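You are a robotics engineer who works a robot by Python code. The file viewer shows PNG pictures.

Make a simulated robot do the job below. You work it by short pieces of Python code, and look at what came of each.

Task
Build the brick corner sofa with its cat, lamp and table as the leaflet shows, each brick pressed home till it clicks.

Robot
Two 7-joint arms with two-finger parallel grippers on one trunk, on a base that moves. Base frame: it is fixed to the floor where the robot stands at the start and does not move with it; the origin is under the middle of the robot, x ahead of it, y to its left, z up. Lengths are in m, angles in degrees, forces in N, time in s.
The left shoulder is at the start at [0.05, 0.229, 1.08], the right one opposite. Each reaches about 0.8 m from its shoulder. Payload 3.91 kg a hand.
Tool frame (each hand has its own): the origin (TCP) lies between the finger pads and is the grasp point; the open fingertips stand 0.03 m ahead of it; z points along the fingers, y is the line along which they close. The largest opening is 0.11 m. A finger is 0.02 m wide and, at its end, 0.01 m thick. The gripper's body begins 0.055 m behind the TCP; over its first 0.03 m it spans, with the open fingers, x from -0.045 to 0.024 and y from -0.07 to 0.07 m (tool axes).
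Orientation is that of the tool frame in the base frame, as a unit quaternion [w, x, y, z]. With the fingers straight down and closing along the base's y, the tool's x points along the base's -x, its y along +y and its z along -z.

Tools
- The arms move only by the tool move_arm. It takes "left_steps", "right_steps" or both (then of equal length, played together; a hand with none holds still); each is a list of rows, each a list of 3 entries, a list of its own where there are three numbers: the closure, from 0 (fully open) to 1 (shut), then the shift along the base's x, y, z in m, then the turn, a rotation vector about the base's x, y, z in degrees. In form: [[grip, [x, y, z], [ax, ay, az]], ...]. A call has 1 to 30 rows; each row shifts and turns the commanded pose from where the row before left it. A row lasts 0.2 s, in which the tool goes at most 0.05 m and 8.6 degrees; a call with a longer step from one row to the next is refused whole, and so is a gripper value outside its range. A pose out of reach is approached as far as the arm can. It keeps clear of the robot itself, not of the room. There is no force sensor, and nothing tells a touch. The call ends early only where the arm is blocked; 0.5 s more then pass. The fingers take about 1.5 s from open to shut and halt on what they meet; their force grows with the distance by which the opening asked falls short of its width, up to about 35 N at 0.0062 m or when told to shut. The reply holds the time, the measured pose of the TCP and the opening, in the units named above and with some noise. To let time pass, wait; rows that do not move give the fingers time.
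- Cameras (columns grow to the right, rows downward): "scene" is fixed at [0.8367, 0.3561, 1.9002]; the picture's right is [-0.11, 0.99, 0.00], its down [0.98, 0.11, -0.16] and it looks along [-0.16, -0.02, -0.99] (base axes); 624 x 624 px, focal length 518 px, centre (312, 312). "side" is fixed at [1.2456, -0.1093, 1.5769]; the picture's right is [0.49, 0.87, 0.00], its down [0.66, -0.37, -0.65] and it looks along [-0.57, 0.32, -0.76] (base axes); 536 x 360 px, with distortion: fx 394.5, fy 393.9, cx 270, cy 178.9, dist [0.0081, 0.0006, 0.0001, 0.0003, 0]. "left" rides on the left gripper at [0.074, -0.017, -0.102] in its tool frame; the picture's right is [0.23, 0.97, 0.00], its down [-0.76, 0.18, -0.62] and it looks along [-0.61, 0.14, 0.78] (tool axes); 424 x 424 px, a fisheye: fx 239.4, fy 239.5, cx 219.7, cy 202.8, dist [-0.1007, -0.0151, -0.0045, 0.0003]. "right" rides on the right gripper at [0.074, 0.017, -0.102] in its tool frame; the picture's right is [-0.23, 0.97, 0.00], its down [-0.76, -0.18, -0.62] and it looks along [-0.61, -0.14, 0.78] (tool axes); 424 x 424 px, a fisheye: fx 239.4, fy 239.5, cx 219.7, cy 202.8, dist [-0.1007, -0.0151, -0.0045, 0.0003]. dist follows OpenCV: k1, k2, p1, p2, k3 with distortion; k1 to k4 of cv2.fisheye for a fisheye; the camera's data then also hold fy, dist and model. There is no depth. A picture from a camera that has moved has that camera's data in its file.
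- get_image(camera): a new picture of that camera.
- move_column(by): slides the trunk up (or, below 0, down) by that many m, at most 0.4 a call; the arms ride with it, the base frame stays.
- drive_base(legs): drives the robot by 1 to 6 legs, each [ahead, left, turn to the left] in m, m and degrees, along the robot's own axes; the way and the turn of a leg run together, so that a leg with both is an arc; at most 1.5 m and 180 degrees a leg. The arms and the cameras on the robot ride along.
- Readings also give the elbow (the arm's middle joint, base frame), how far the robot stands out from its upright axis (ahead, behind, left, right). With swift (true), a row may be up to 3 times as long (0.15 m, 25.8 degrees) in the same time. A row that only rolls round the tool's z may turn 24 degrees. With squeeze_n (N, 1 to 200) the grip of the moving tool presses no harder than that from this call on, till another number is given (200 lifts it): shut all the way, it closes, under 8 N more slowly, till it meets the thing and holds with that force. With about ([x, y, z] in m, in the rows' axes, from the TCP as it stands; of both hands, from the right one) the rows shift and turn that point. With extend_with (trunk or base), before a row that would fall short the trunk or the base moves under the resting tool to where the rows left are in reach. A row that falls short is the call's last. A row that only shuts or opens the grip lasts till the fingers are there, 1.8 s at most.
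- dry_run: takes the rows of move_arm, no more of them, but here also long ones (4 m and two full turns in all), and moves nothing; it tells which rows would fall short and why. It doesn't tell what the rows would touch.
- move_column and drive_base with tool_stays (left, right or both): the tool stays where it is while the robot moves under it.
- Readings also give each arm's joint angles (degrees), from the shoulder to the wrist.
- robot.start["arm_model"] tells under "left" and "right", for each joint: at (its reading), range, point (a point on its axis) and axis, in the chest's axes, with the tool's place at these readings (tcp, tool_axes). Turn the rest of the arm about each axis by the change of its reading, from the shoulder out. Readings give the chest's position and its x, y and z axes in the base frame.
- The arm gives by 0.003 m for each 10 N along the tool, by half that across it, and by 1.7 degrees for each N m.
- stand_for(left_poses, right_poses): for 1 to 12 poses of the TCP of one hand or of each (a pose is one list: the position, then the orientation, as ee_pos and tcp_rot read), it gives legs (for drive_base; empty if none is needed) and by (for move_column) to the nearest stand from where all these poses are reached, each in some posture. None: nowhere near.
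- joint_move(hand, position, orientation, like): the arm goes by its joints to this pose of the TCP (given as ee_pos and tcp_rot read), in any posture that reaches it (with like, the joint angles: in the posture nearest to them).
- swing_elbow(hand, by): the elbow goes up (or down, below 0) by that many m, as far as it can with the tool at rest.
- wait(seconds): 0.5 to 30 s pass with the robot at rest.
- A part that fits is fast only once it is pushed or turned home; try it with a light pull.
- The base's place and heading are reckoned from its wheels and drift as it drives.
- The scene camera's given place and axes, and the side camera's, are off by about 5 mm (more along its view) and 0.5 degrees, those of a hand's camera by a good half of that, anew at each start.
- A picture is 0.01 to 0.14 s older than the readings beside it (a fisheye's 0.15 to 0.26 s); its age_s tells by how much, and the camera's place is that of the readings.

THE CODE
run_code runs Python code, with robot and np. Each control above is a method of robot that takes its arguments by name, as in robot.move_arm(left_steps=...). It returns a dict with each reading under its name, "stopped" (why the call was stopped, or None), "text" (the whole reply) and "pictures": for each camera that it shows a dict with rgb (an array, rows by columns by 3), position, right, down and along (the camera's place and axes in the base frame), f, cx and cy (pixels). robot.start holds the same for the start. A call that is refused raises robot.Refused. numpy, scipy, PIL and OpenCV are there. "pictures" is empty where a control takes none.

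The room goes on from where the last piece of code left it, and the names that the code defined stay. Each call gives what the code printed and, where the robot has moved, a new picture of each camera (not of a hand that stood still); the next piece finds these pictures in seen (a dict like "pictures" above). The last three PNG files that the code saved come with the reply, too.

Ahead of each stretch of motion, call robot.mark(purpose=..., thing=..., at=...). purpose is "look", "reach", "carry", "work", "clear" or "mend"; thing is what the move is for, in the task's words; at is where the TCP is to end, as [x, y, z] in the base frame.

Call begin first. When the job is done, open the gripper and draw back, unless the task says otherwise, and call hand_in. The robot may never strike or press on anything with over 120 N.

Request:
begin()

```text
The code runs in /workdir/runs/start0.
clock: 0.0
left_ee_pos: [0.4323, 0.3171, 1.0467]
left_tcp_rot: [0.0, 0.0, 1.0, 0.0]
left_opening: 0.1101
left_joint angles: [97.0, 59.8, -69.7, 100.0, -81.3, 115.2, -137.2]
left_elbow: [0.2162, 0.4907, 1.1092]
right_ee_pos: [0.4051, -0.0955, 1.0454]
right_tcp_rot: [-0.001, 0.0, 1.0, 0.0]
right_opening: 0.1102
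right_joint angles: [100.9, 30.1, -74.5, 103.3, -75.3, 107.9, -103.2]
right_elbow: [0.3218, -0.3694, 1.1391]
trunk travel left (down, up): [-0.3, 0.203]
robot x, y, heading: [-0.0004, -0.003, -0.0]
stands out: [0.48, 0.295, 0.556, 0.431]
chest position: [0.0004, 0.0001, 1.0805]
chest axes: [[1.0, 0.0, 0.0], [0.0, 1.0, 0.0], [0.0, 0.0, 1.0]]
at 0 s; pictures: scene, right, left, side
```

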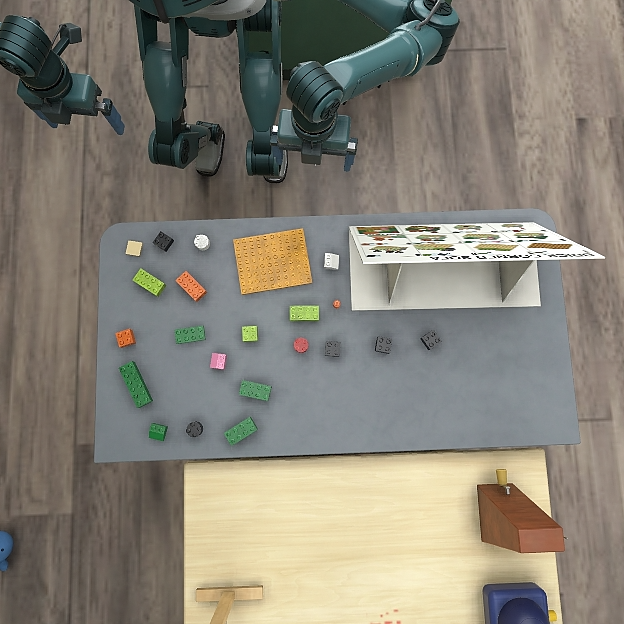

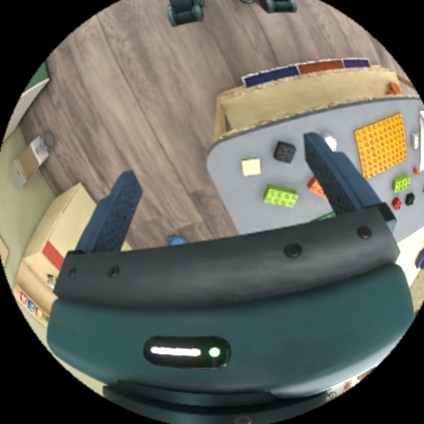

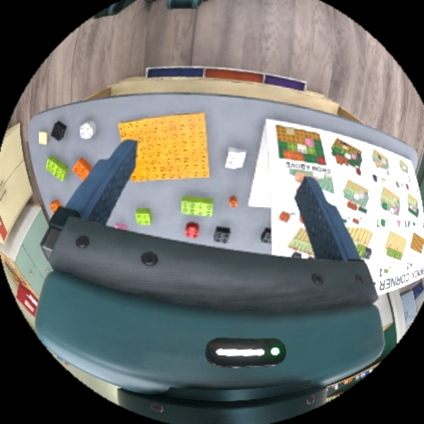

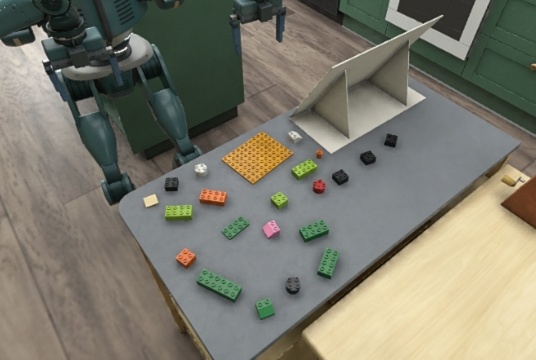

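```python
from PIL import Image
import cv2, os, time
print(os.getcwd())
S=robot.start
print(S.keys())
for k,p in S['pictures'].items():
    print(k,{a:b for a,b in p.items() if a!='rgb'})
print(S['arm_model'])
def crop(img,x0,y0,x1,y1,s,name,rot=0):
    im=Image.fromarray(img[y0:y1,x0:x1]).resize(((x1-x0)*s,(y1-y0)*s),Image.LANCZOS)
    if rot: im=im.rotate(rot,expand=True)
    im.save(name)
crop(S['pictures']['left']['rgb'],250,100,424,310,6,'a.png',180)
crop(S['pictures']['scene']['rgb'],90,200,460,470,4,'b.png')
crop(S['pictures']['side']['rgb'],110,100,430,340,4,'c.png')
```

```text
/workdir/runs/start0
dict_keys(['stopped', 'text', 'clock', 'left_ee_pos', 'left_tcp_rot', 'left_opening', 'left_joint angles', 'left_elbow', 'right_ee_pos', 'right_tcp_rot', 'right_opening', 'right_joint angles', 'right_elbow', 'trunk travel left (down, up)', 'robot x, y, heading', 'stands out', 'chest position', 'chest axes', 'pictures', 'arm_model'])
scene {'position': array([0.8367, 0.3561, 1.9002]), 'right': array([-0.113 ,  0.9936,  0.    ]), 'down': array([ 0.9803,  0.1115, -0.1631]), 'along': array([-0.1621, -0.0184, -0.9866]), 'f': 518.4, 'cx': 312.0, 'cy': 312.0, 'age_s': 0.103}
right {'position': array([ 0.332 , -0.0782,  1.148 ]), 'right': array([ 0.2271,  0.9739, -0.0012]), 'down': array([ 0.7613, -0.1767,  0.6237]), 'along': array([ 0.6072, -0.1426, -0.7816]), 'f': 239.4, 'cx': 219.7, 'cy': 202.8, 'fy': 239.5, 'dist': array([-0.1007, -0.0151, -0.0045,  0.0003]), 'model': 'fisheye', 'age_s': 0.208}
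left {'position': array([0.3577, 0.301 , 1.1506]), 'right': array([-0.2274,  0.9738, -0.0016]), 'down': array([0.7618, 0.1789, 0.6226]), 'along': array([ 0.6066,  0.1404, -0.7825]), 'f': 239.4, 'cx': 219.7, 'cy': 202.8, 'fy': 239.5, 'dist': array([-0.1007, -0.0151, -0.0045,  0.0003]), 'model': 'fisheye', 'age_s': 0.214}
side {'position': array([ 1.2456, -0.1093,  1.5769]), 'right': array([0.4903, 0.8716, 0.    ]), 'down': array([ 0.6634, -0.3732, -0.6486]), 'along': array([-0.5653,  0.318 , -0.7611]), 'f': 394.5, 'cx': 270.0, 'cy': 178.9, 'fy': 393.9, 'dist': array([0.0081, 0.0006, 0.0001, 0.0003, 0.    ]), 'model': 'radial', 'age_s': 0.109}
{'left': {'at': [97.0, 59.84, -69.73, 100.04, -81.26, 115.16, -137.18], 'range': [[-66.0, 170.0], [-23.0, 147.0], [-147.0, 147.0], [2.0, 144.0], [-164.0, 164.0], [-115.0, 115.0], [-172.0, 172.0]], 'point': [[0.05, 0.1646, 0.0], [0.05, 0.229, 0.0], [0.0964, 0.3094, 0.0057], [0.2198, 0.4876, 0.0278], [0.2961, 0.444, 0.0714], [0.4316, 0.3186, 0.1581], [0.4316, 0.3186, 0.1031]], 'axis': [[0.0, -1.0, 0.0], [-0.1218, 0.0, 0.9926], [-0.4987, -0.8646, -0.0612], [0.4116, -0.1741, -0.8946], [-0.6643, 0.6148, -0.4252], [0.6793, 0.7339, -0.0002], [0.0001, 0.0002, 1.0]], 'slides': [False, False, False, False, False, False, False], 'tcp': [0.4316, 0.3185, -0.0319], 'tool_axes': [[-1.0, -0.0005, 0.0001], [-0.0005, 1.0, -0.0002], [-0.0001, -0.0002, -1.0]]}, 'right': {'at': [100.94, 30.09, -74.48, 103.28, -75.32, 107.88, -103.17], 'range': [[-66.0, 170.0], [-23.0, 147.0], [-147.0, 147.0], [2.0, 144.0], [-164.0, 164.0], [-115.0, 115.0], [-172.0, 172.0]], 'point': [[0.05, -0.1646, 0.0], [0.05, -0.229, 0.0], [0.129, -0.2756, 0.0153], [0.3218, -0.3677, 0.058], [0.3611, -0.2847, 0.0923], [0.4054, -0.0957, 0.155], [0.4054, -0.0957, 0.1]], 'axis': [[0.0, -1.0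, 0.0], [0.1899, 0.0, -0.9818], [0.8495, -0.5013, 0.1643], [-0.3146, -0.2315, 0.9206], [0.217, 0.9266, 0.3072], [-0.9737, 0.228, 0.0], [0.0, 0.0, -1.0]], 'slides': [False, False, False, False, False, False, False], 'tcp': [0.4054, -0.0957, -0.035], 'tool_axes': [[-1.0, 0.0003, 0.0], [0.0003, 1.0, 0.0], [0.0, 0.0, -1.0]]}}
at 0 s; pictures: a.png, b.png, c.png
```

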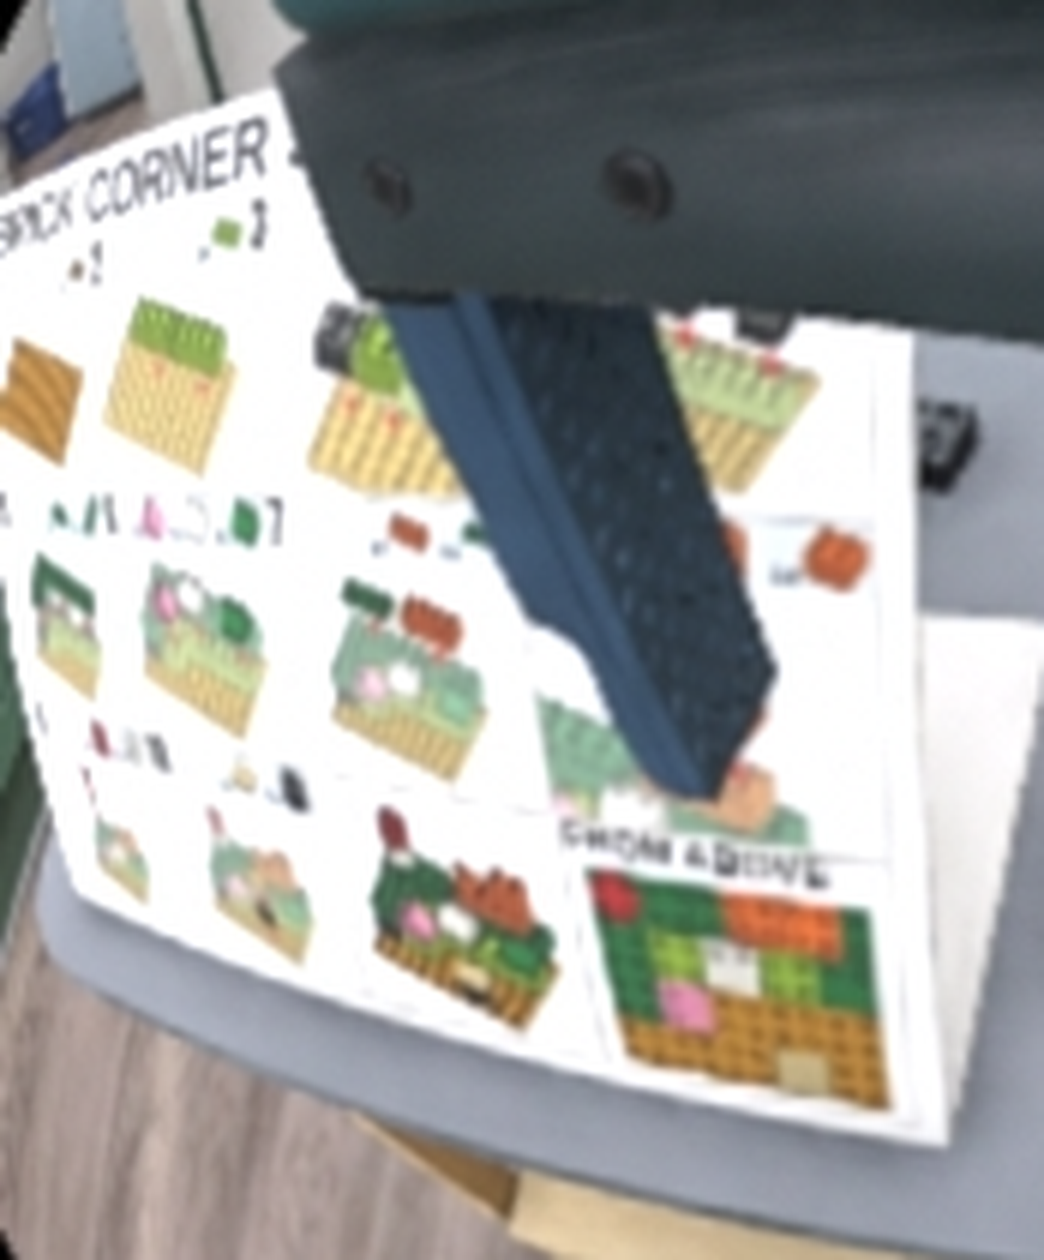

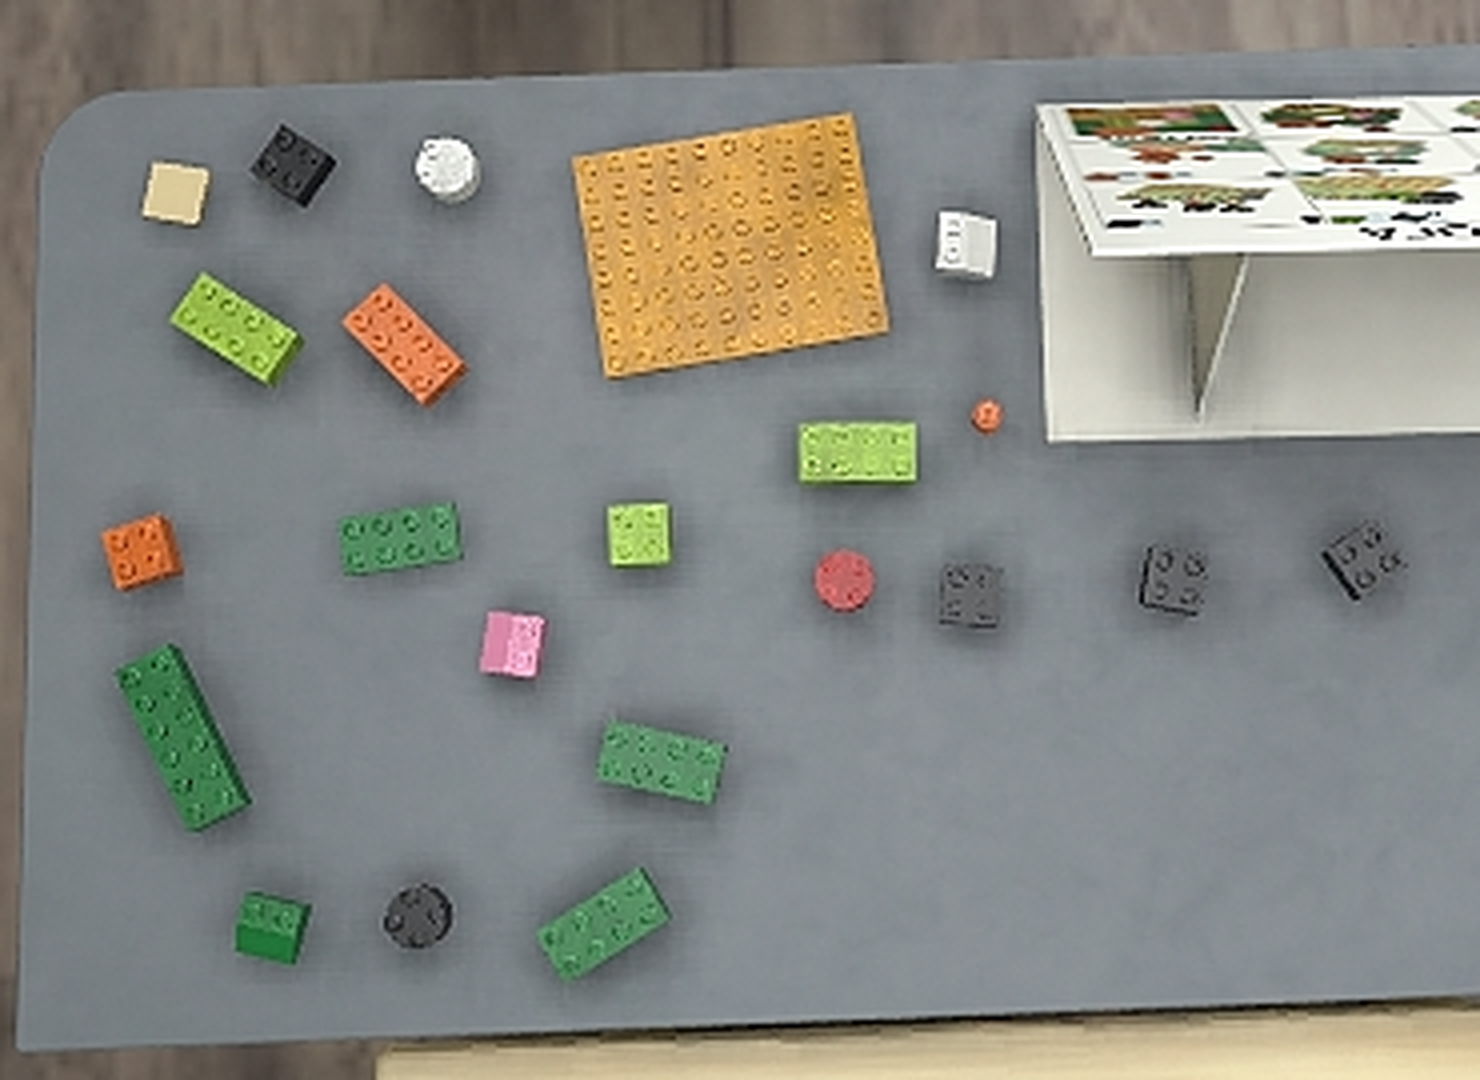

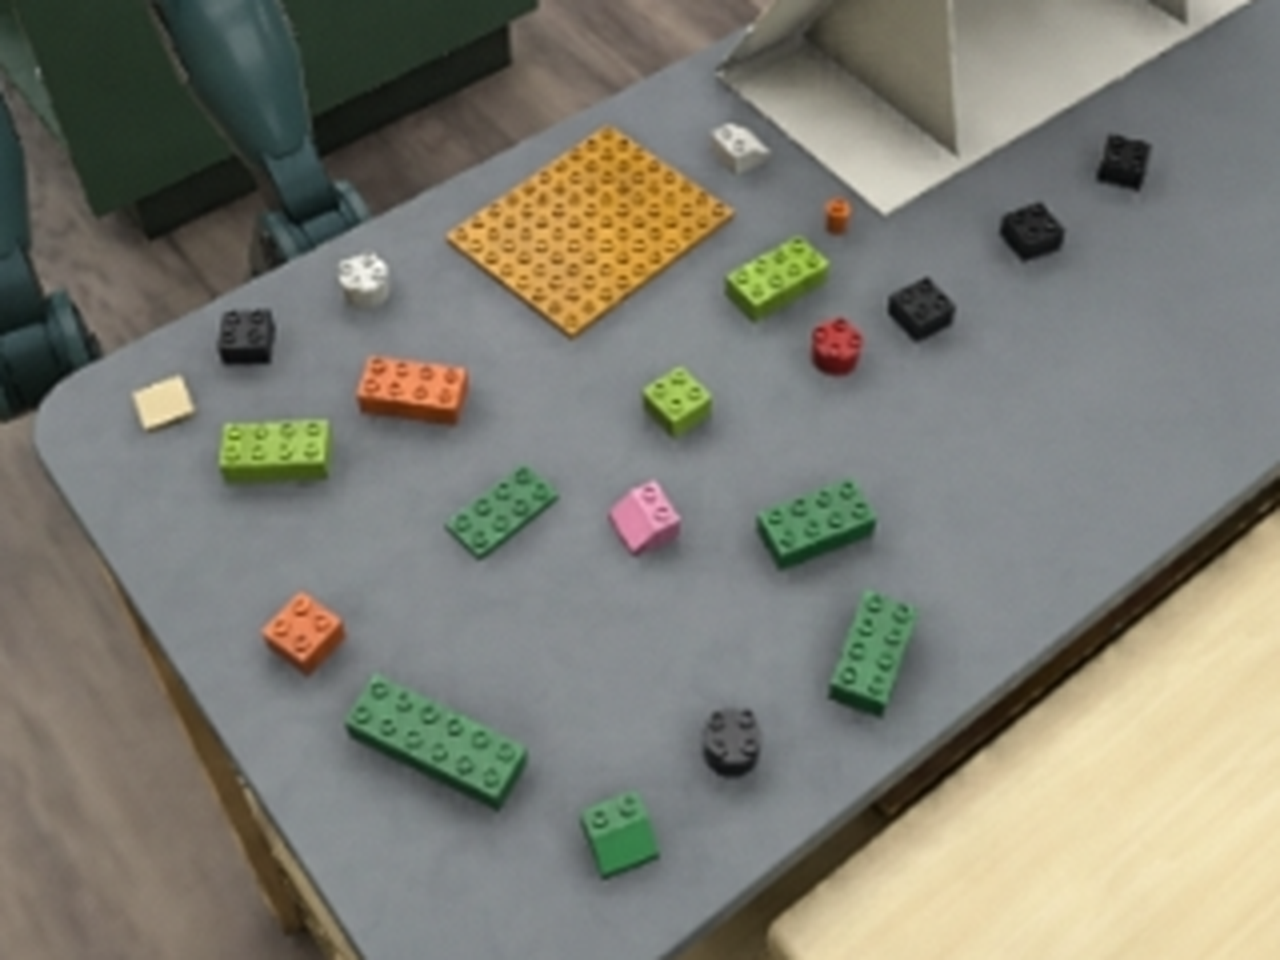

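```python
lib = r'''
import numpy as np, cv2, time, pickle
from PIL import Image, ImageDraw
from scipy.spatial.transform import Rotation as Rot
from scipy.optimize import least_squares
def camR(c):
    R=np.array([c['right'],c['down'],c['along']],float)
    u,s,vt=np.linalg.svd(R); return u@vt
def proj(c,P):
    P=np.asarray(P,float); sh=P.shape[:-1]
    X=(P.reshape(-1,3)-c['position'])@camR(c).T
    fx=c['f']; fy=c.get('fy',fx); m=c.get('model')
    if m=='fisheye':
        r=np.hypot(X[:,0],X[:,1]); th=np.arctan2(r,X[:,2]); k=c['dist']
        td=th*(1+k[0]*th**2+k[1]*th**4+k[2]*th**6+k[3]*th**8)
        s=td/np.maximum(r,1e-12); x=X[:,0]*s; y=X[:,1]*s
    else:
        x=X[:,0]/X[:,2]; y=X[:,1]/X[:,2]
        if m=='radial':
            k1,k2,p1,p2,k3=c['dist']; r2=x*x+y*y; d=1+k1*r2+k2*r2**2+k3*r2**3
            x,y=x*d+2*p1*x*y+p2*(r2+2*x*x), y*d+p1*(r2+2*y*y)+2*p2*x*y
    return np.stack([fx*x+c['cx'],fy*y+c['cy']],-1).reshape(sh+(2,))
def ray(c,uv):
    uv=np.asarray(uv,float); sh=uv.shape[:-1]; uv=uv.reshape(-1,2)
    fx=c['f']; fy=c.get('fy',fx); m=c.get('model')
    x=(uv[:,0]-c['cx'])/fx; y=(uv[:,1]-c['cy'])/fy
    if m=='fisheye':
        k=c['dist']; td=np.hypot(x,y); th=td.copy()
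        for i in range(20):
            f=th*(1+k[0]*th**2+k[1]*th**4+k[2]*th**6+k[3]*th**8)-td
            d=1+3*k[0]*th**2+5*k[1]*th**4+7*k[2]*th**6+9*k[3]*th**8
            th=np.clip(th-f/np.maximum(d,0.05),0,1.5)
        s=np.sin(th)/np.maximum(td,1e-12); D=np.stack([x*s,y*s,np.cos(th)],-1)
    else:
        if m=='radial':
            k1,k2,p1,p2,k3=c['dist']; x0,y0=x.copy(),y.copy()
            for i in range(8):
                r2=x*x+y*y; d=1+k1*r2+k2*r2**2+k3*r2**3
                x,y=(x0-2*p1*x*y-p2*(r2+2*x*x))/d,(y0-p1*(r2+2*y*y)-2*p2*x*y)/d
        D=np.stack([x,y,np.ones_like(x)],-1); D/=np.linalg.norm(D,axis=1,keepdims=True)
    return (D@camR(c)).reshape(sh+(3,))
def onz(c,uv,z):
    d=ray(c,uv); t=(z-c['position'][2])/d[...,2]
    return c['position']+d*t[...,None]
def tri(obs):
    A=np.zeros((3,3)); b=np.zeros(3)
    for c,uv in obs:
        d=ray(c,uv); M=np.eye(3)-np.outer(d,d); A+=M; b+=M@c['position']
    P=np.linalg.solve(A,b)
    return P,[np.round(proj(c,P)-uv,1) for c,uv in obs]
def q2R(q): return Rot.from_quat([q[1],q[2],q[3],q[0]]).as_matrix()
def R2q(R):
    x,y,z,w=Rot.from_matrix(R).as_quat(); return [w,x,y,z]
def warp(c,P,img=None,interp=cv2.INTER_CUBIC):
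    uv=proj(c,P).astype(np.float32)
    if img is None: img=c['rgb']
    return cv2.remap(img,uv[...,0],uv[...,1],interp)
def save(img,name):
    Image.fromarray(np.clip(img,0,255).astype(np.uint8)).save(name)
def crop(img,x0,y0,x1,y1,s,name=None,rot=0):
    im=cv2.resize(np.asarray(img[y0:y1,x0:x1],np.float32),None,fx=s,fy=s,interpolation=cv2.INTER_CUBIC)
    if rot: im=np.rot90(im,rot//90).copy()
    if name: save(im,name)
    return im
'''
open('lib.py','w').write(lib); exec(lib)
def snap(cam,n=1):
    ims=[];c=None;ps=[]
    for i in range(n):
        r=robot.get_image(camera=cam); c=r['pictures'][cam]; ims.append(c['rgb'].astype(np.float32)); ps.append(np.r_[c['position'],c['right'],c['down'],c['along']])
    c=dict(c); c['rgb']=np.mean(ims,0); m=np.mean(ps,0)
    c['position'],c['right'],c['down'],c['along']=m[:3],m[3:6],m[6:9],m[9:]
    c['sd']=np.std(ps,0); c['noise']=np.std(ims,0).mean(); c['r']={k:v for k,v in r.items() if k!='pictures'}
    return c
t=time.time()
sc0=snap('scene',8); sd0=snap('side',8); L0=snap('left',8); R0=snap('right',8)
print(time.time()-t)
for c in (sc0,sd0,L0,R0): print(c['noise'],np.round(c['sd'],5),c['position'])
print(R0['r'])
b=lambda x,y:(90+x/4-.5,200+y/4-.5); cc=lambda x,y:(110+x/4-.5,100+y/4-.5)
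for u,v in [((572,158),(447,237)),((852,112),(607,124)),((889,330),(735,210)),((607,379),(572,335)),((1047,441),(885,213)),((1036,104),(720,75))]:
    print(tri([(sc0,b(*u)),(sd0,cc(*v))]))
print(tri([(sc0,(605,258)),(sd0,(443,15))]))
print(tri([(sc0,(363,263.5)),(sd0,(331,64))]))
print(tri([(sc0,(540,305)),(sd0,(426,98))]))
print(tri([(sc0,(579,443)),(sd0,(519,146))]))
```

```text
19.734526872634888
0.6974984 [0. 0. 0. 0. 0. 0. 0. 0. 0. 0. 0. 0.] [0.8367 0.3561 1.9002]
0.7012128 [0. 0. 0. 0. 0. 0. 0. 0. 0. 0. 0. 0.] [ 1.2456 -0.1093  1.5769]
2.4837618 [0. 0. 0. 0. 0. 0. 0. 0. 0. 0. 0. 0.] [0.3577 0.301  1.1506]
4.159658 [0. 0. 0. 0. 0. 0. 0. 0. 0. 0. 0. 0.] [ 0.332  -0.0782  1.148 ]
{'stopped': None, 'text': 'taken', 'taken': ''}
(array([0.50873989, 0.14165458, 0.76942172]), [array([1.7, 1.9]), array([-1.9, -0.7])])
(array([0.46411285, 0.29511839, 0.77148267]), [array([1.3, 1.6]), array([-1.5, -0.5])])
(array([0.58811067, 0.33065845, 0.77218737]), [array([1.5, 1.9]), array([-1.8, -0.6])])
(array([0.63193115, 0.17741939, 0.76855023]), [array([1.3, 1.5]), array([-1.6, -0.5])])
(array([0.63995994, 0.42447612, 0.76811627]), [array([1.5, 2. ]), array([-1.9, -0.5])])
(array([0.44754276, 0.40074779, 0.76369165]), [array([2.2, 2.8]), array([-2.4, -0.8])])
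(array([0.54581231, 0.83655125, 1.02960657]), [array([1.8, 2.2]), array([-1.8, -0.2])])
(array([0.60260094, 0.41792194, 1.0389876 ]), [array([0.4, 0.5]), array([-0.4, -0.1])])
(array([0.58231486, 0.84258577, 0.76292308]), [array([2. , 2.7]), array([-2.3, -0.4])])
(array([0.87208407, 0.94847733, 0.73946332]), [array([1.5, 2.2]), array([-2.1, -0.2])])
at 0 s; pictures: none, as the robot has not moved
```

```python
A=np.array([0.4475,0.4007,0.765]); eu=np.array([0.135,-0.991,0]); ev=np.array([0.49,0.066,0.869]); ev-=eu*(eu@ev); ev/=np.linalg.norm(ev)
en=np.cross(eu,ev); print(en)
LW,LH=0.423,0.316
def leaf(c,s=3000,u0=0,u1=LW,v0=0,v1=LH,img=None):
    u=np.arange(u0,u1,1/s); v=np.arange(v1,v0,-1/s); U,V=np.meshgrid(u,v)
    P=A+(U[...,None]-LW)*eu+V[...,None]*ev
    return warp(c,P,img)
save(leaf(L0,3000,-0.02,0.45,-0.02,0.34),'a.png')
save(leaf(sc0,3000,-0.02,0.45,-0.02,0.34),'b.png')
crop(L0['rgb'],0,0,424,424,3,'c.png')
```

```text
[-0.8613442  -0.1173375   0.49459486]
at 0 s; pictures: a.png, b.png, c.png
```

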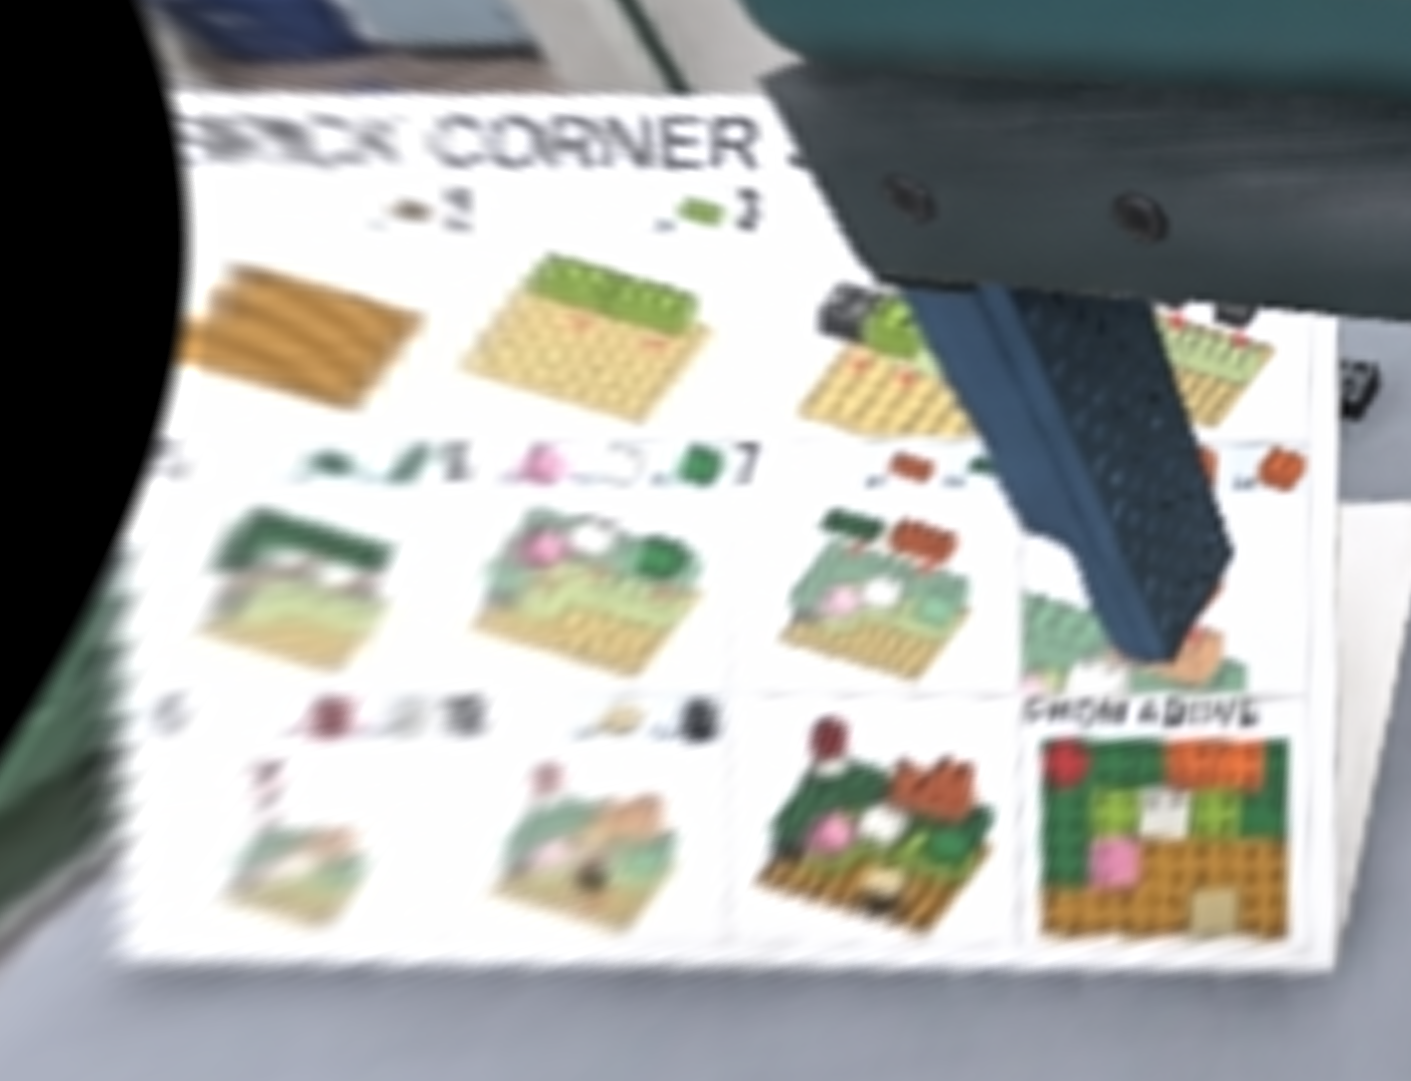

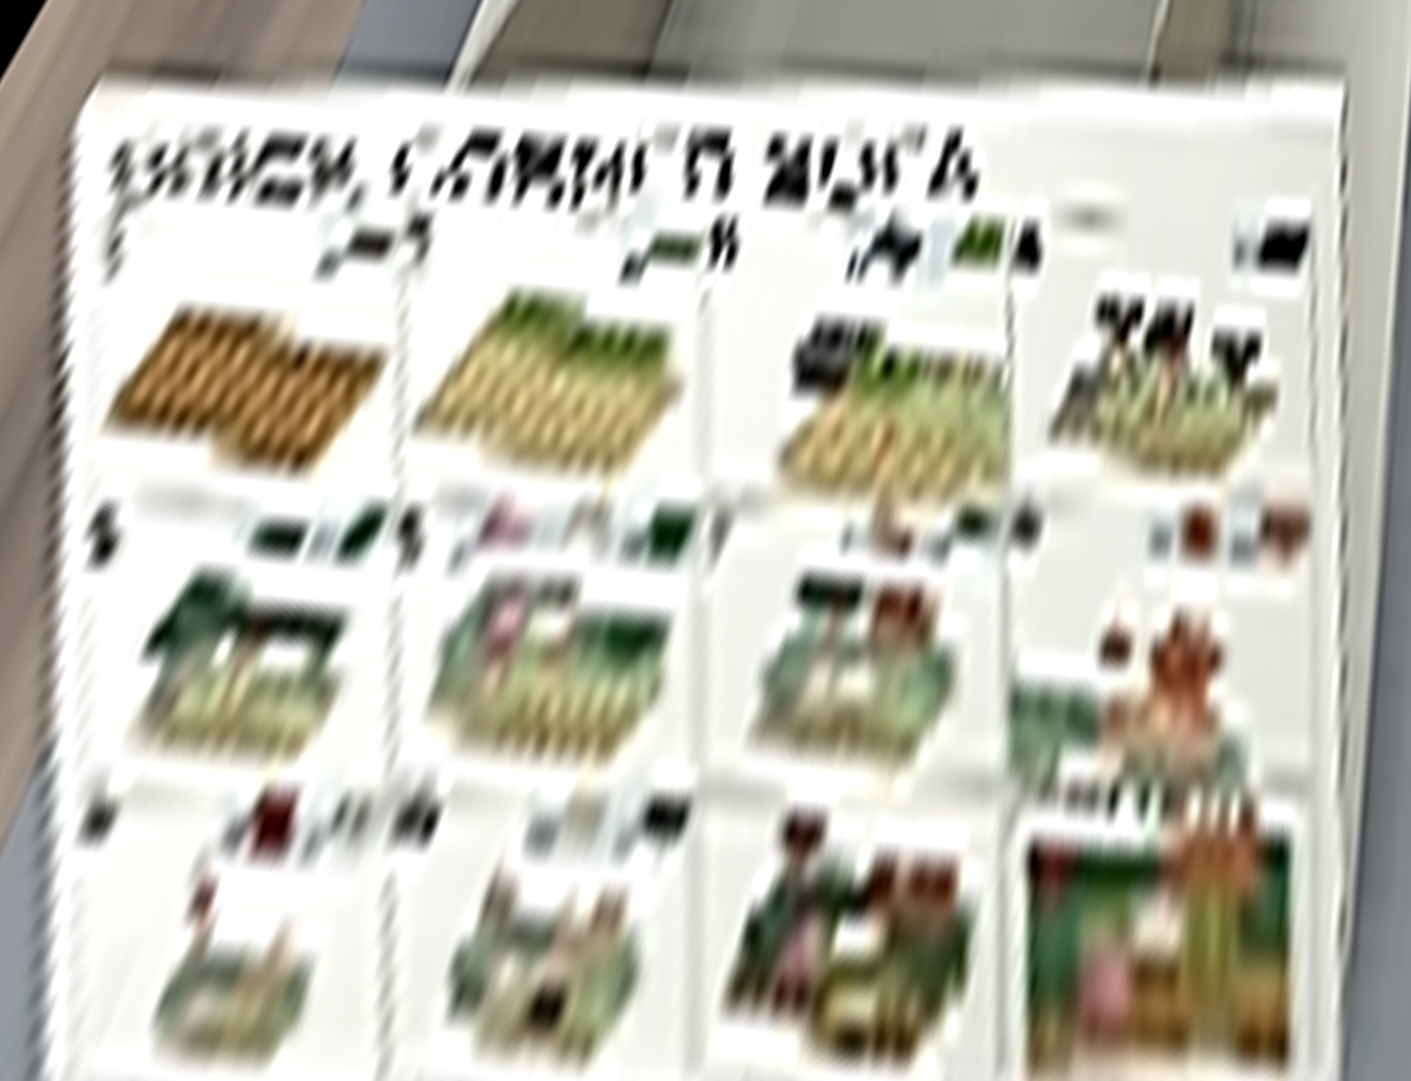

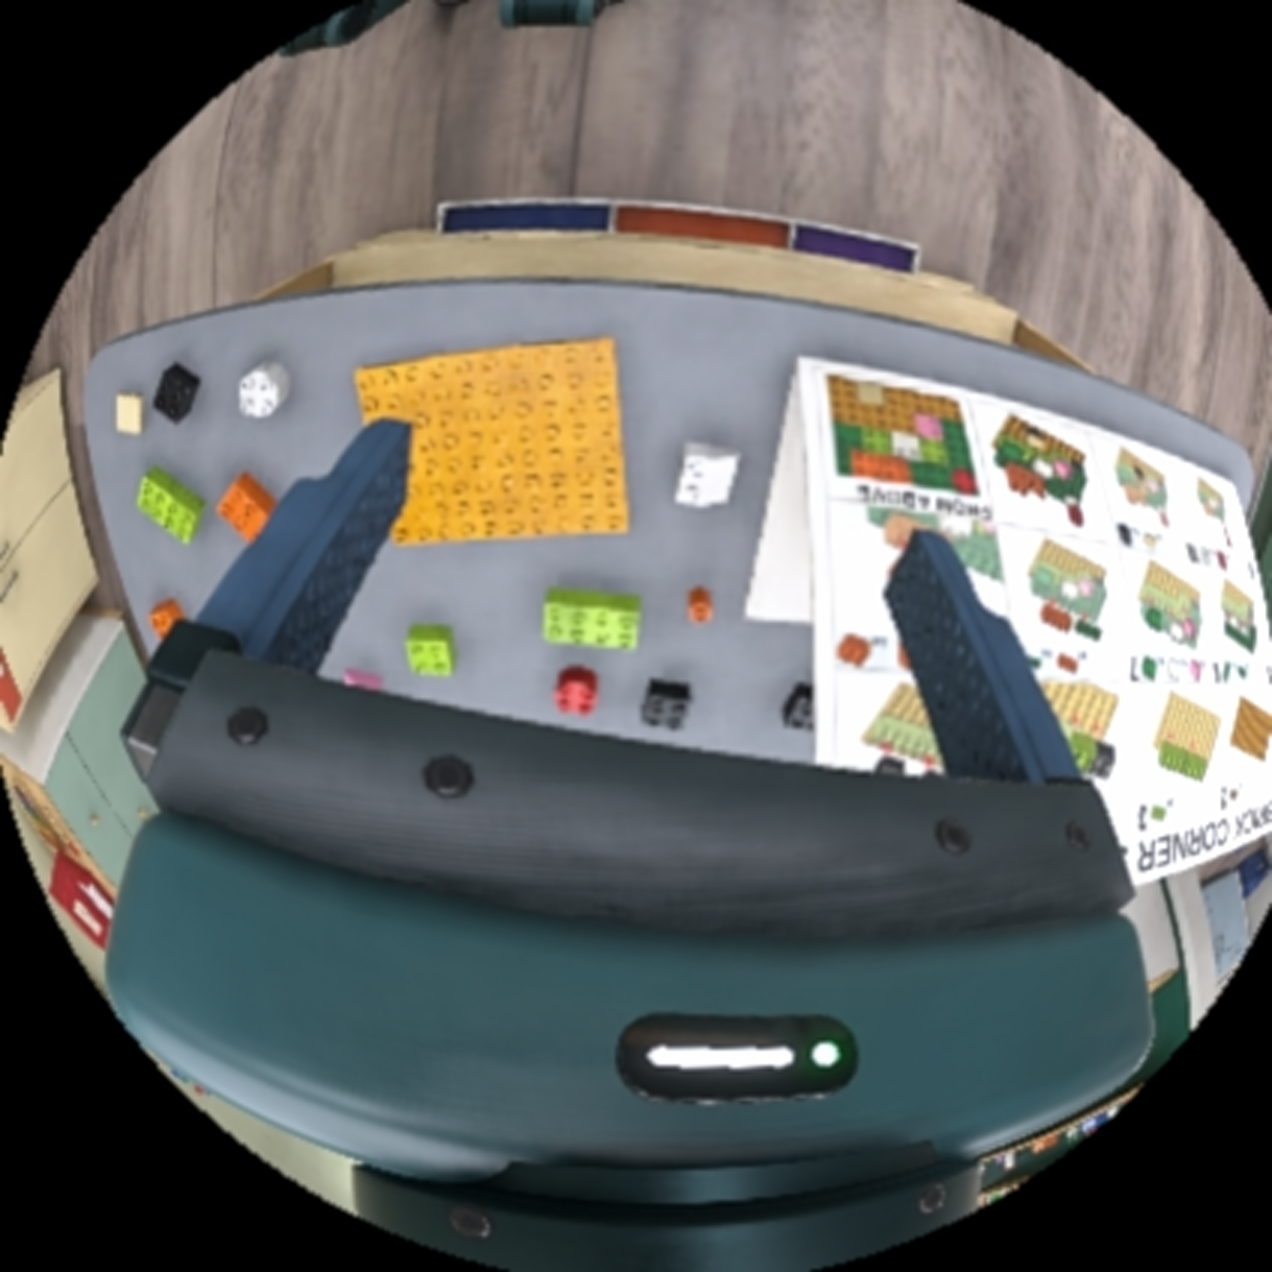

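```python
lib2=r'''
DOWN=np.array([[-1.,0,0],[0,1,0],[0,0,-1]])
def Rz(d): return Rot.from_euler('z',d,degrees=True).as_matrix()
def Ry(d): return Rot.from_euler('y',d,degrees=True).as_matrix()
def Rx(d): return Rot.from_euler('x',d,degrees=True).as_matrix()
CAMP={'left':np.array([0.074,-0.017,-0.102]),'right':np.array([0.074,0.017,-0.102])}
def path_rows(p0,R0,g0,wps,vmax=0.04,wmax=7.5,ease=True,nmin=1):
    # wps: list of (p,R,g); polyline with rounded corners, eased speed
    P=[np.array(p0,float)]+[np.array(w[0],float) for w in wps]; Rs=[R0]+[w[1] for w in wps]; G=[g0]+[w[2] for w in wps]
    T=[0]
    for i in range(len(wps)):
        rv=Rot.from_matrix(Rs[i+1]@Rs[i].T).as_rotvec(degrees=True)
        a=np.linalg.norm(rv); roll=a>1e-6 and abs(rv@Rs[i][:,2])/a>0.99999
        v=wps[i][3] if len(wps[i])>3 else vmax
        T.append(T[-1]+max(np.linalg.norm(P[i+1]-P[i])/v,a/(wmax*(2 if roll and ROLLFAST else 1)),1e-3))
    T=np.array(T); tot=T[-1]
    n=max(nmin,int(np.ceil(tot+(1.5 if ease and tot>1.5 else 0))))
    w=np.ones(n)
    if ease and n>=4: w[0]=w[-1]=0.45; w[1]=w[-2]=0.8
    elif ease and n==3: w[0]=w[-1]=0.6
    while tot/w.sum()>1.0001: w=np.insert(w,len(w)//2,1.0)
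    s=np.cumsum(w)/w.sum()*tot
    rows=[]; pp,Rp=P[0],Rs[0]
    for t in s:
        i=min(max(np.searchsorted(T,t)-1,0),len(wps)-1); f=min(1,(t-T[i])/(T[i+1]-T[i]))
        p=P[i]+f*(P[i+1]-P[i]); R=Rot.from_rotvec(f*Rot.from_matrix(Rs[i+1]@Rs[i].T).as_rotvec()).as_matrix()@Rs[i]; g=G[i]+f*(G[i+1]-G[i])
        rows.append([float(np.clip(g,0,1)),[float(x) for x in p-pp],[float(x) for x in Rot.from_matrix(R@Rp.T).as_rotvec(degrees=True)]]); pp,Rp=p,R
    return rows
ROLLFAST=False
'''
open('lib2.py','w').write(lib2); exec(lib2)
CAMRT={}
for h,c in (('left',L0),('right',R0)):
    Rt=np.array(S['arm_model'][h]['tool_axes']).T
    print(h,np.round(camR(c)@Rt,4), np.round(camR(c)@DOWN,4))
def nomcam(sg):
    r=np.array([0.227*sg,0.9739,0]); a=np.array([-0.607,0.1415*sg,0.782]); a-=r*(r@a)/(r@r); r/=np.linalg.norm(r); a/=np.linalg.norm(a); return np.array([r,np.cross(a,r),a])
CAMRT={'left':nomcam(1),'right':nomcam(-1)}
def fakecam(h,p,R):
    c=dict(L0); M=CAMRT[h]@R.T; c['right'],c['down'],c['along']=M; c['position']=p+R@CAMP[h]; return c
def lookpose(u,v,d,pitch,yaw=7.7):
    R=Rz(yaw)@Ry(-pitch)@DOWN
    cam=A+(u-LW)*eu+v*ev+d*en
    return cam-R@CAMP['left'],R
mask=np.ones((424,424,3),np.float32)
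for poly in ([(48,265),(70,217),(260,255),(365,260),(385,330),(424,424),(0,424),(30,310)],[(137,140),(125,140),(92,163),(40,245),(105,228),(136,165)],[(305,176),(295,197),(316,260),(360,260),(336,205),(315,178)]):
    cv2.fillPoly(mask,[np.array(poly)],(0,0,0))
mask*= (L0['rgb'].sum(2,keepdims=True)>8)
base=leaf(L0,1500,-0.02,0.45,-0.02,0.34)
out=[]
for args in [(0.31,0.17,0.19,45),(0.12,0.17,0.19,45)]:
    p,R=lookpose(*args); c=fakecam('left',p,R); m=leaf(c,1500,-0.02,0.45,-0.02,0.34,img=mask)
    out.append(base*(0.3+0.7*m)); print(p,(p+0.03*R[:,2]-A)@en)
save(np.hstack(out),'a.png')
p0=np.array([0.432,0.318,1.0486])
p1,R1=lookpose(0.31,0.17,0.19,45);p2,R2=lookpose(0.12,0.17,0.19,45)
rows=path_rows(p0,DOWN,0,[(p1,R1,0),(p2,R2,0)])
print(len(rows)); print(robot.dry_run(left_steps=rows)['text'])
```

```text
left [[ 0.2269  0.9739  0.0014]
 [-0.7618  0.1784 -0.6227]
 [-0.6067  0.1402  0.7824]] [[ 0.2274  0.9738  0.0016]
 [-0.7618  0.1789 -0.6226]
 [-0.6066  0.1404  0.7825]]
right [[-0.2268  0.9739  0.0012]
 [-0.7614 -0.1765 -0.6238]
 [-0.6073 -0.1424  0.7816]] [[-0.2271  0.9739  0.0012]
 [-0.7614 -0.1767 -0.6238]
 [-0.6072 -0.1426  0.7816]]
[0.47293938 0.53525779 0.98693237] 0.04313330686016417
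[0.44728938 0.72354779 0.98693237] 0.043133306860164214
13
left hand would fall short: row 9, 10, 11, 12, 13 (row 9: joint 7 at its end (1 is at the shoulder); short by 0.011 m and 0.0 degrees; another posture of the arm reaches the last pose; with extend_with the robot looks for a place from which the rows are in reach)
at 0 s; pictures: scene, side, a.png
```

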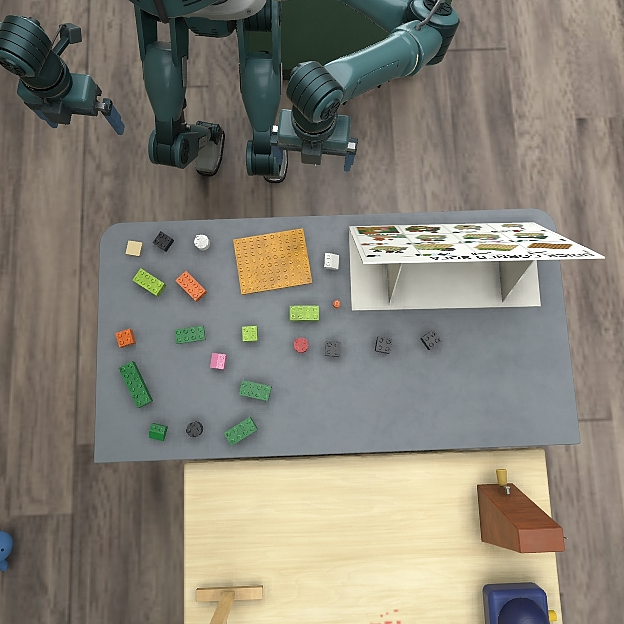

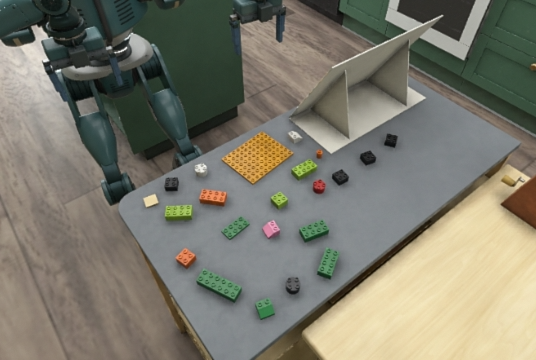

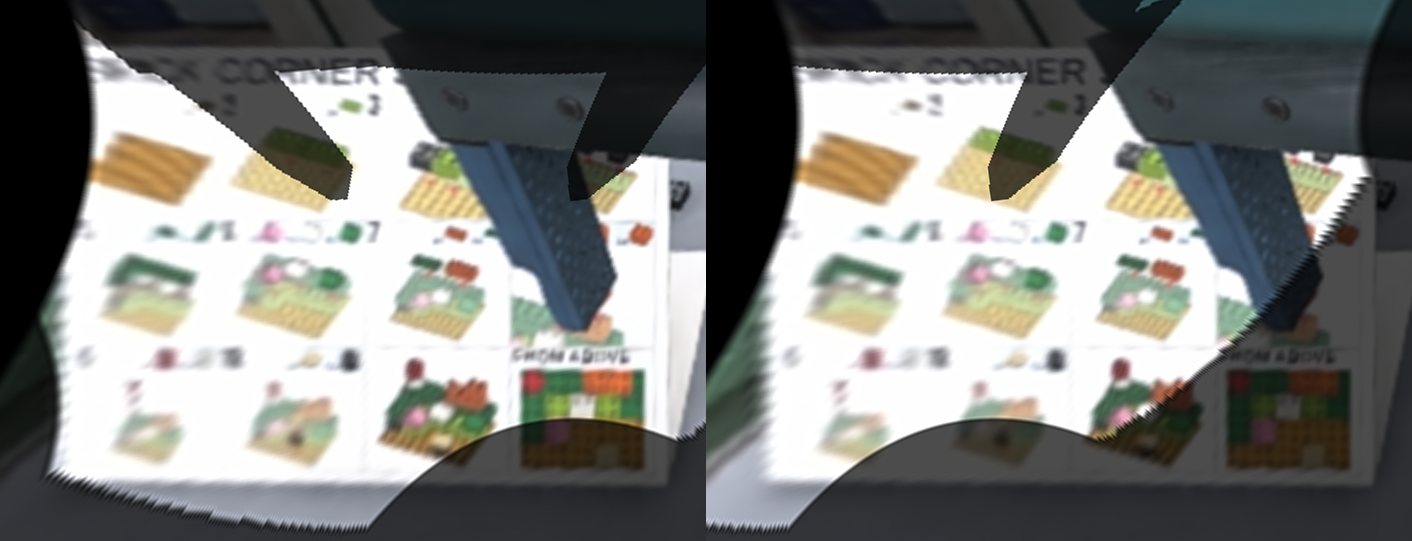

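```python
bpx={'tile':(176,194,.006),'k1':(290,163,.019),'wround':(444,168,.019),'lime4a':(235,327,.019),'or4':(402,343,.019),'wslope':(966,245,.015),'or1':(987,415,.019),
'lime4b':(857,452,.019),'or2':(137,553,.019),'gplate':(399,539,.006),'lime2':(637,534,.019),'rround':(844,580,.019),'k2':(971,595,.019),'k3':(1176,578,.019),'k4':(1367,558,.019),
'pslope':(512,645,.015),'g6':(178,738,.019),'g4a':(660,761,.019),'g4b':(602,924,.019),'gslope':(272,928,.015),'kround':(416,917,.019)}
B0={k:onz(sc0,b(u,v),0.767+h) for k,(u,v,h) in bpx.items()}
for k,v in B0.items(): print(k,np.round(v,3))
for uv in [(110,223),(540,209),(95,462),(579,443)]: print(onz(sc0,uv,0.767))
for uv in [(160,165),(262,178)]: print('leg',onz(sc0,uv,0.3),onz(sc0,uv,0.1))
print(tri([(sc0,(160,152)),(sd0,(112,187))]))
q=[0,0,1,0]
pl=[0.55,0.236,0.85]
for nm in ['gslope','g4b','g6','k4','tile']:
    p=list(B0[nm][:2])+[0.80]
    print(nm,'L',robot.stand_for(left_poses=[p+q,pl+q])['text'])
    print(nm,'R',robot.stand_for(right_poses=[p+q,pl+q])['text'])
```

```text
tile [ 0.552 -0.08   0.773]
k1 [ 0.53  -0.015  0.786]
wround [0.524 0.07  0.786]
lime4a [ 0.626 -0.03   0.786]
or4 [0.625 0.062 0.786]
wslope [0.534 0.364 0.782]
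or1 [0.628 0.386 0.786]
lime4b [0.657 0.318 0.786]
or2 [ 0.756 -0.062  0.786]
gplate [0.731 0.074 0.773]
lime2 [0.715 0.205 0.786]
rround [0.727 0.319 0.786]
k2 [0.727 0.388 0.786]
k3 [0.706 0.496 0.786]
k4 [0.683 0.598 0.786]
pslope [0.782 0.145 0.782]
g6 [ 0.851 -0.024  0.786]
g4a [0.834 0.233 0.786]
g4b [0.921 0.214 0.786]
gslope [0.943 0.041 0.782]
kround [0.929 0.116 0.786]
[ 0.49820662 -0.14597521  0.767     ]
[0.35388019 0.82690332 0.767     ]
[ 1.02180798 -0.08462247  0.767     ]
[0.86695381 0.93107671 0.767     ]
leg [ 0.14424934 -0.22479406  0.3       ] [ 0.05770383 -0.29739674  0.1       ]
leg [0.15122493 0.11369682 0.3       ] [0.06555126 0.08340021 0.1       ]
(array([ 0.18227973, -0.16518796,  0.47753333]), [array([0.5, 0.5]), array([-0.5, -0.2])])
gslope L legs: [[0.45, -0.45, 0.0], [0.0, 0.0, -15.0]]
by: 0.0
gslope R legs: [[0.15, 0.075, 0.0], [0.0, 0.0, 60.0]]
by: 0.0
g4b L legs: [[0.675, -0.45, 0.0]]
by: 0.0
g4b R legs: [[0.15, 0.15, 0.0], [0.0, 0.0, 60.0]]
by: 0.0
g6 L legs: [[0.225, -0.225, 0.0], [0.0, 0.0, -30.0]]
by: 0.0
g6 R legs: [[0.15, 0.0, 0.0], [0.0, 0.0, 60.0]]
by: 0.0
k4 L legs: [[0.15, 0.15, 0.0], [0.0, 0.0, -15.0]]
by: -0.1
k4 R legs: [[0.075, 0.6, 0.0], [0.0, 0.0, 30.0]]
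by: 0.0
tile L legs: [[0.075, -0.075, 0.0]]
by: 0.0
tile R legs: [[0.15, 0.15, 0.0]]
by: 0.0
at 0 s; pictures: scene, side
```

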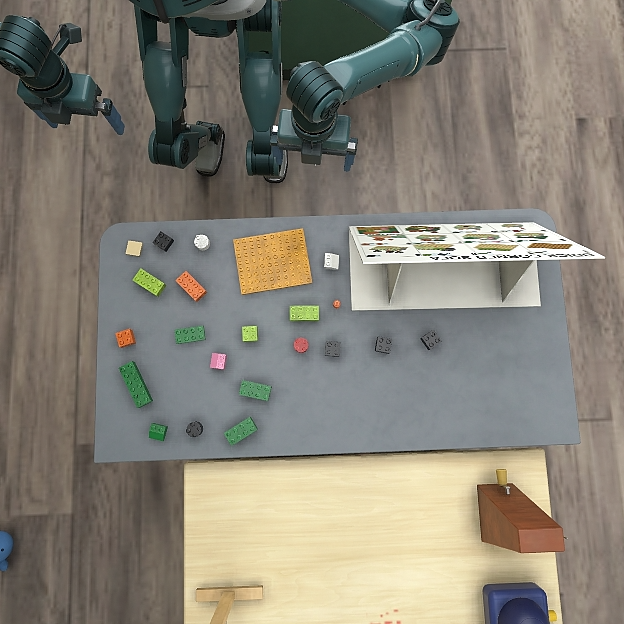

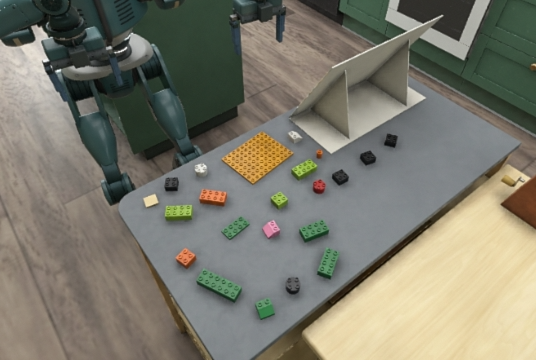

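```python
out=[]
for a1,a2 in [((0.325,0.165,0.195,42,12),(0.17,0.165,0.19,42,30)),((0.325,0.165,0.195,42,12),(0.16,0.165,0.19,42,25)),((0.325,0.165,0.195,42,12),(0.19,0.165,0.19,45,35))]:
    p1,R1=lookpose(*a1);p2,R2=lookpose(*a2)
    rows=path_rows(p0,DOWN,0,[(p1,R1,0),(p2,R2,0)])
    print(len(rows),robot.dry_run(left_steps=rows)['text'])
    o=[]
    for p,R in ((p1,R1),(p2,R2)):
        c=fakecam('left',p,R); m=leaf(c,1500,-0.02,0.45,-0.02,0.34,img=mask)
        o.append(base*(0.3+0.7*m)); print(p,[(p+0.03*R[:,2]+s*0.065*R[:,1]-A)@en for s in (-1,1)])
    out.append(np.hstack(o))
save(np.vstack(out),'a.png')
```

```text
13 every row is in reach
[0.46417318 0.52820334 0.9785734 ] [np.float64(0.04370077649983993), np.float64(0.05206109347433521)]
[0.428771   0.71648709 0.97610042] [np.float64(0.03492062344491928), np.float64(0.07769775275583952)]
13 left hand would fall short: row 13 (row 13: joint 7 at its end (1 is at the shoulder); short by 0.016 m and 1.0 degrees; another posture of the arm reaches the last pose; with extend_with the robot looks for a place from which the rows are in reach)
[0.46417318 0.52820334 0.9785734 ] [np.float64(0.04370077649983993), np.float64(0.05206109347433521)]
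[0.43370106 0.71754506 0.97610042] [np.float64(0.034675405617386475), np.float64(0.06817327196208796)]
12 every row is in reach
[0.46417318 0.52820334 0.9785734 ] [np.float64(0.04370077649983993), np.float64(0.05206109347433521)]
[0.42543186 0.70563027 0.98258654] [np.float64(0.038093204744533954), np.float64(0.08982403723808009)]
at 0 s; pictures: scene, side, a.png
```

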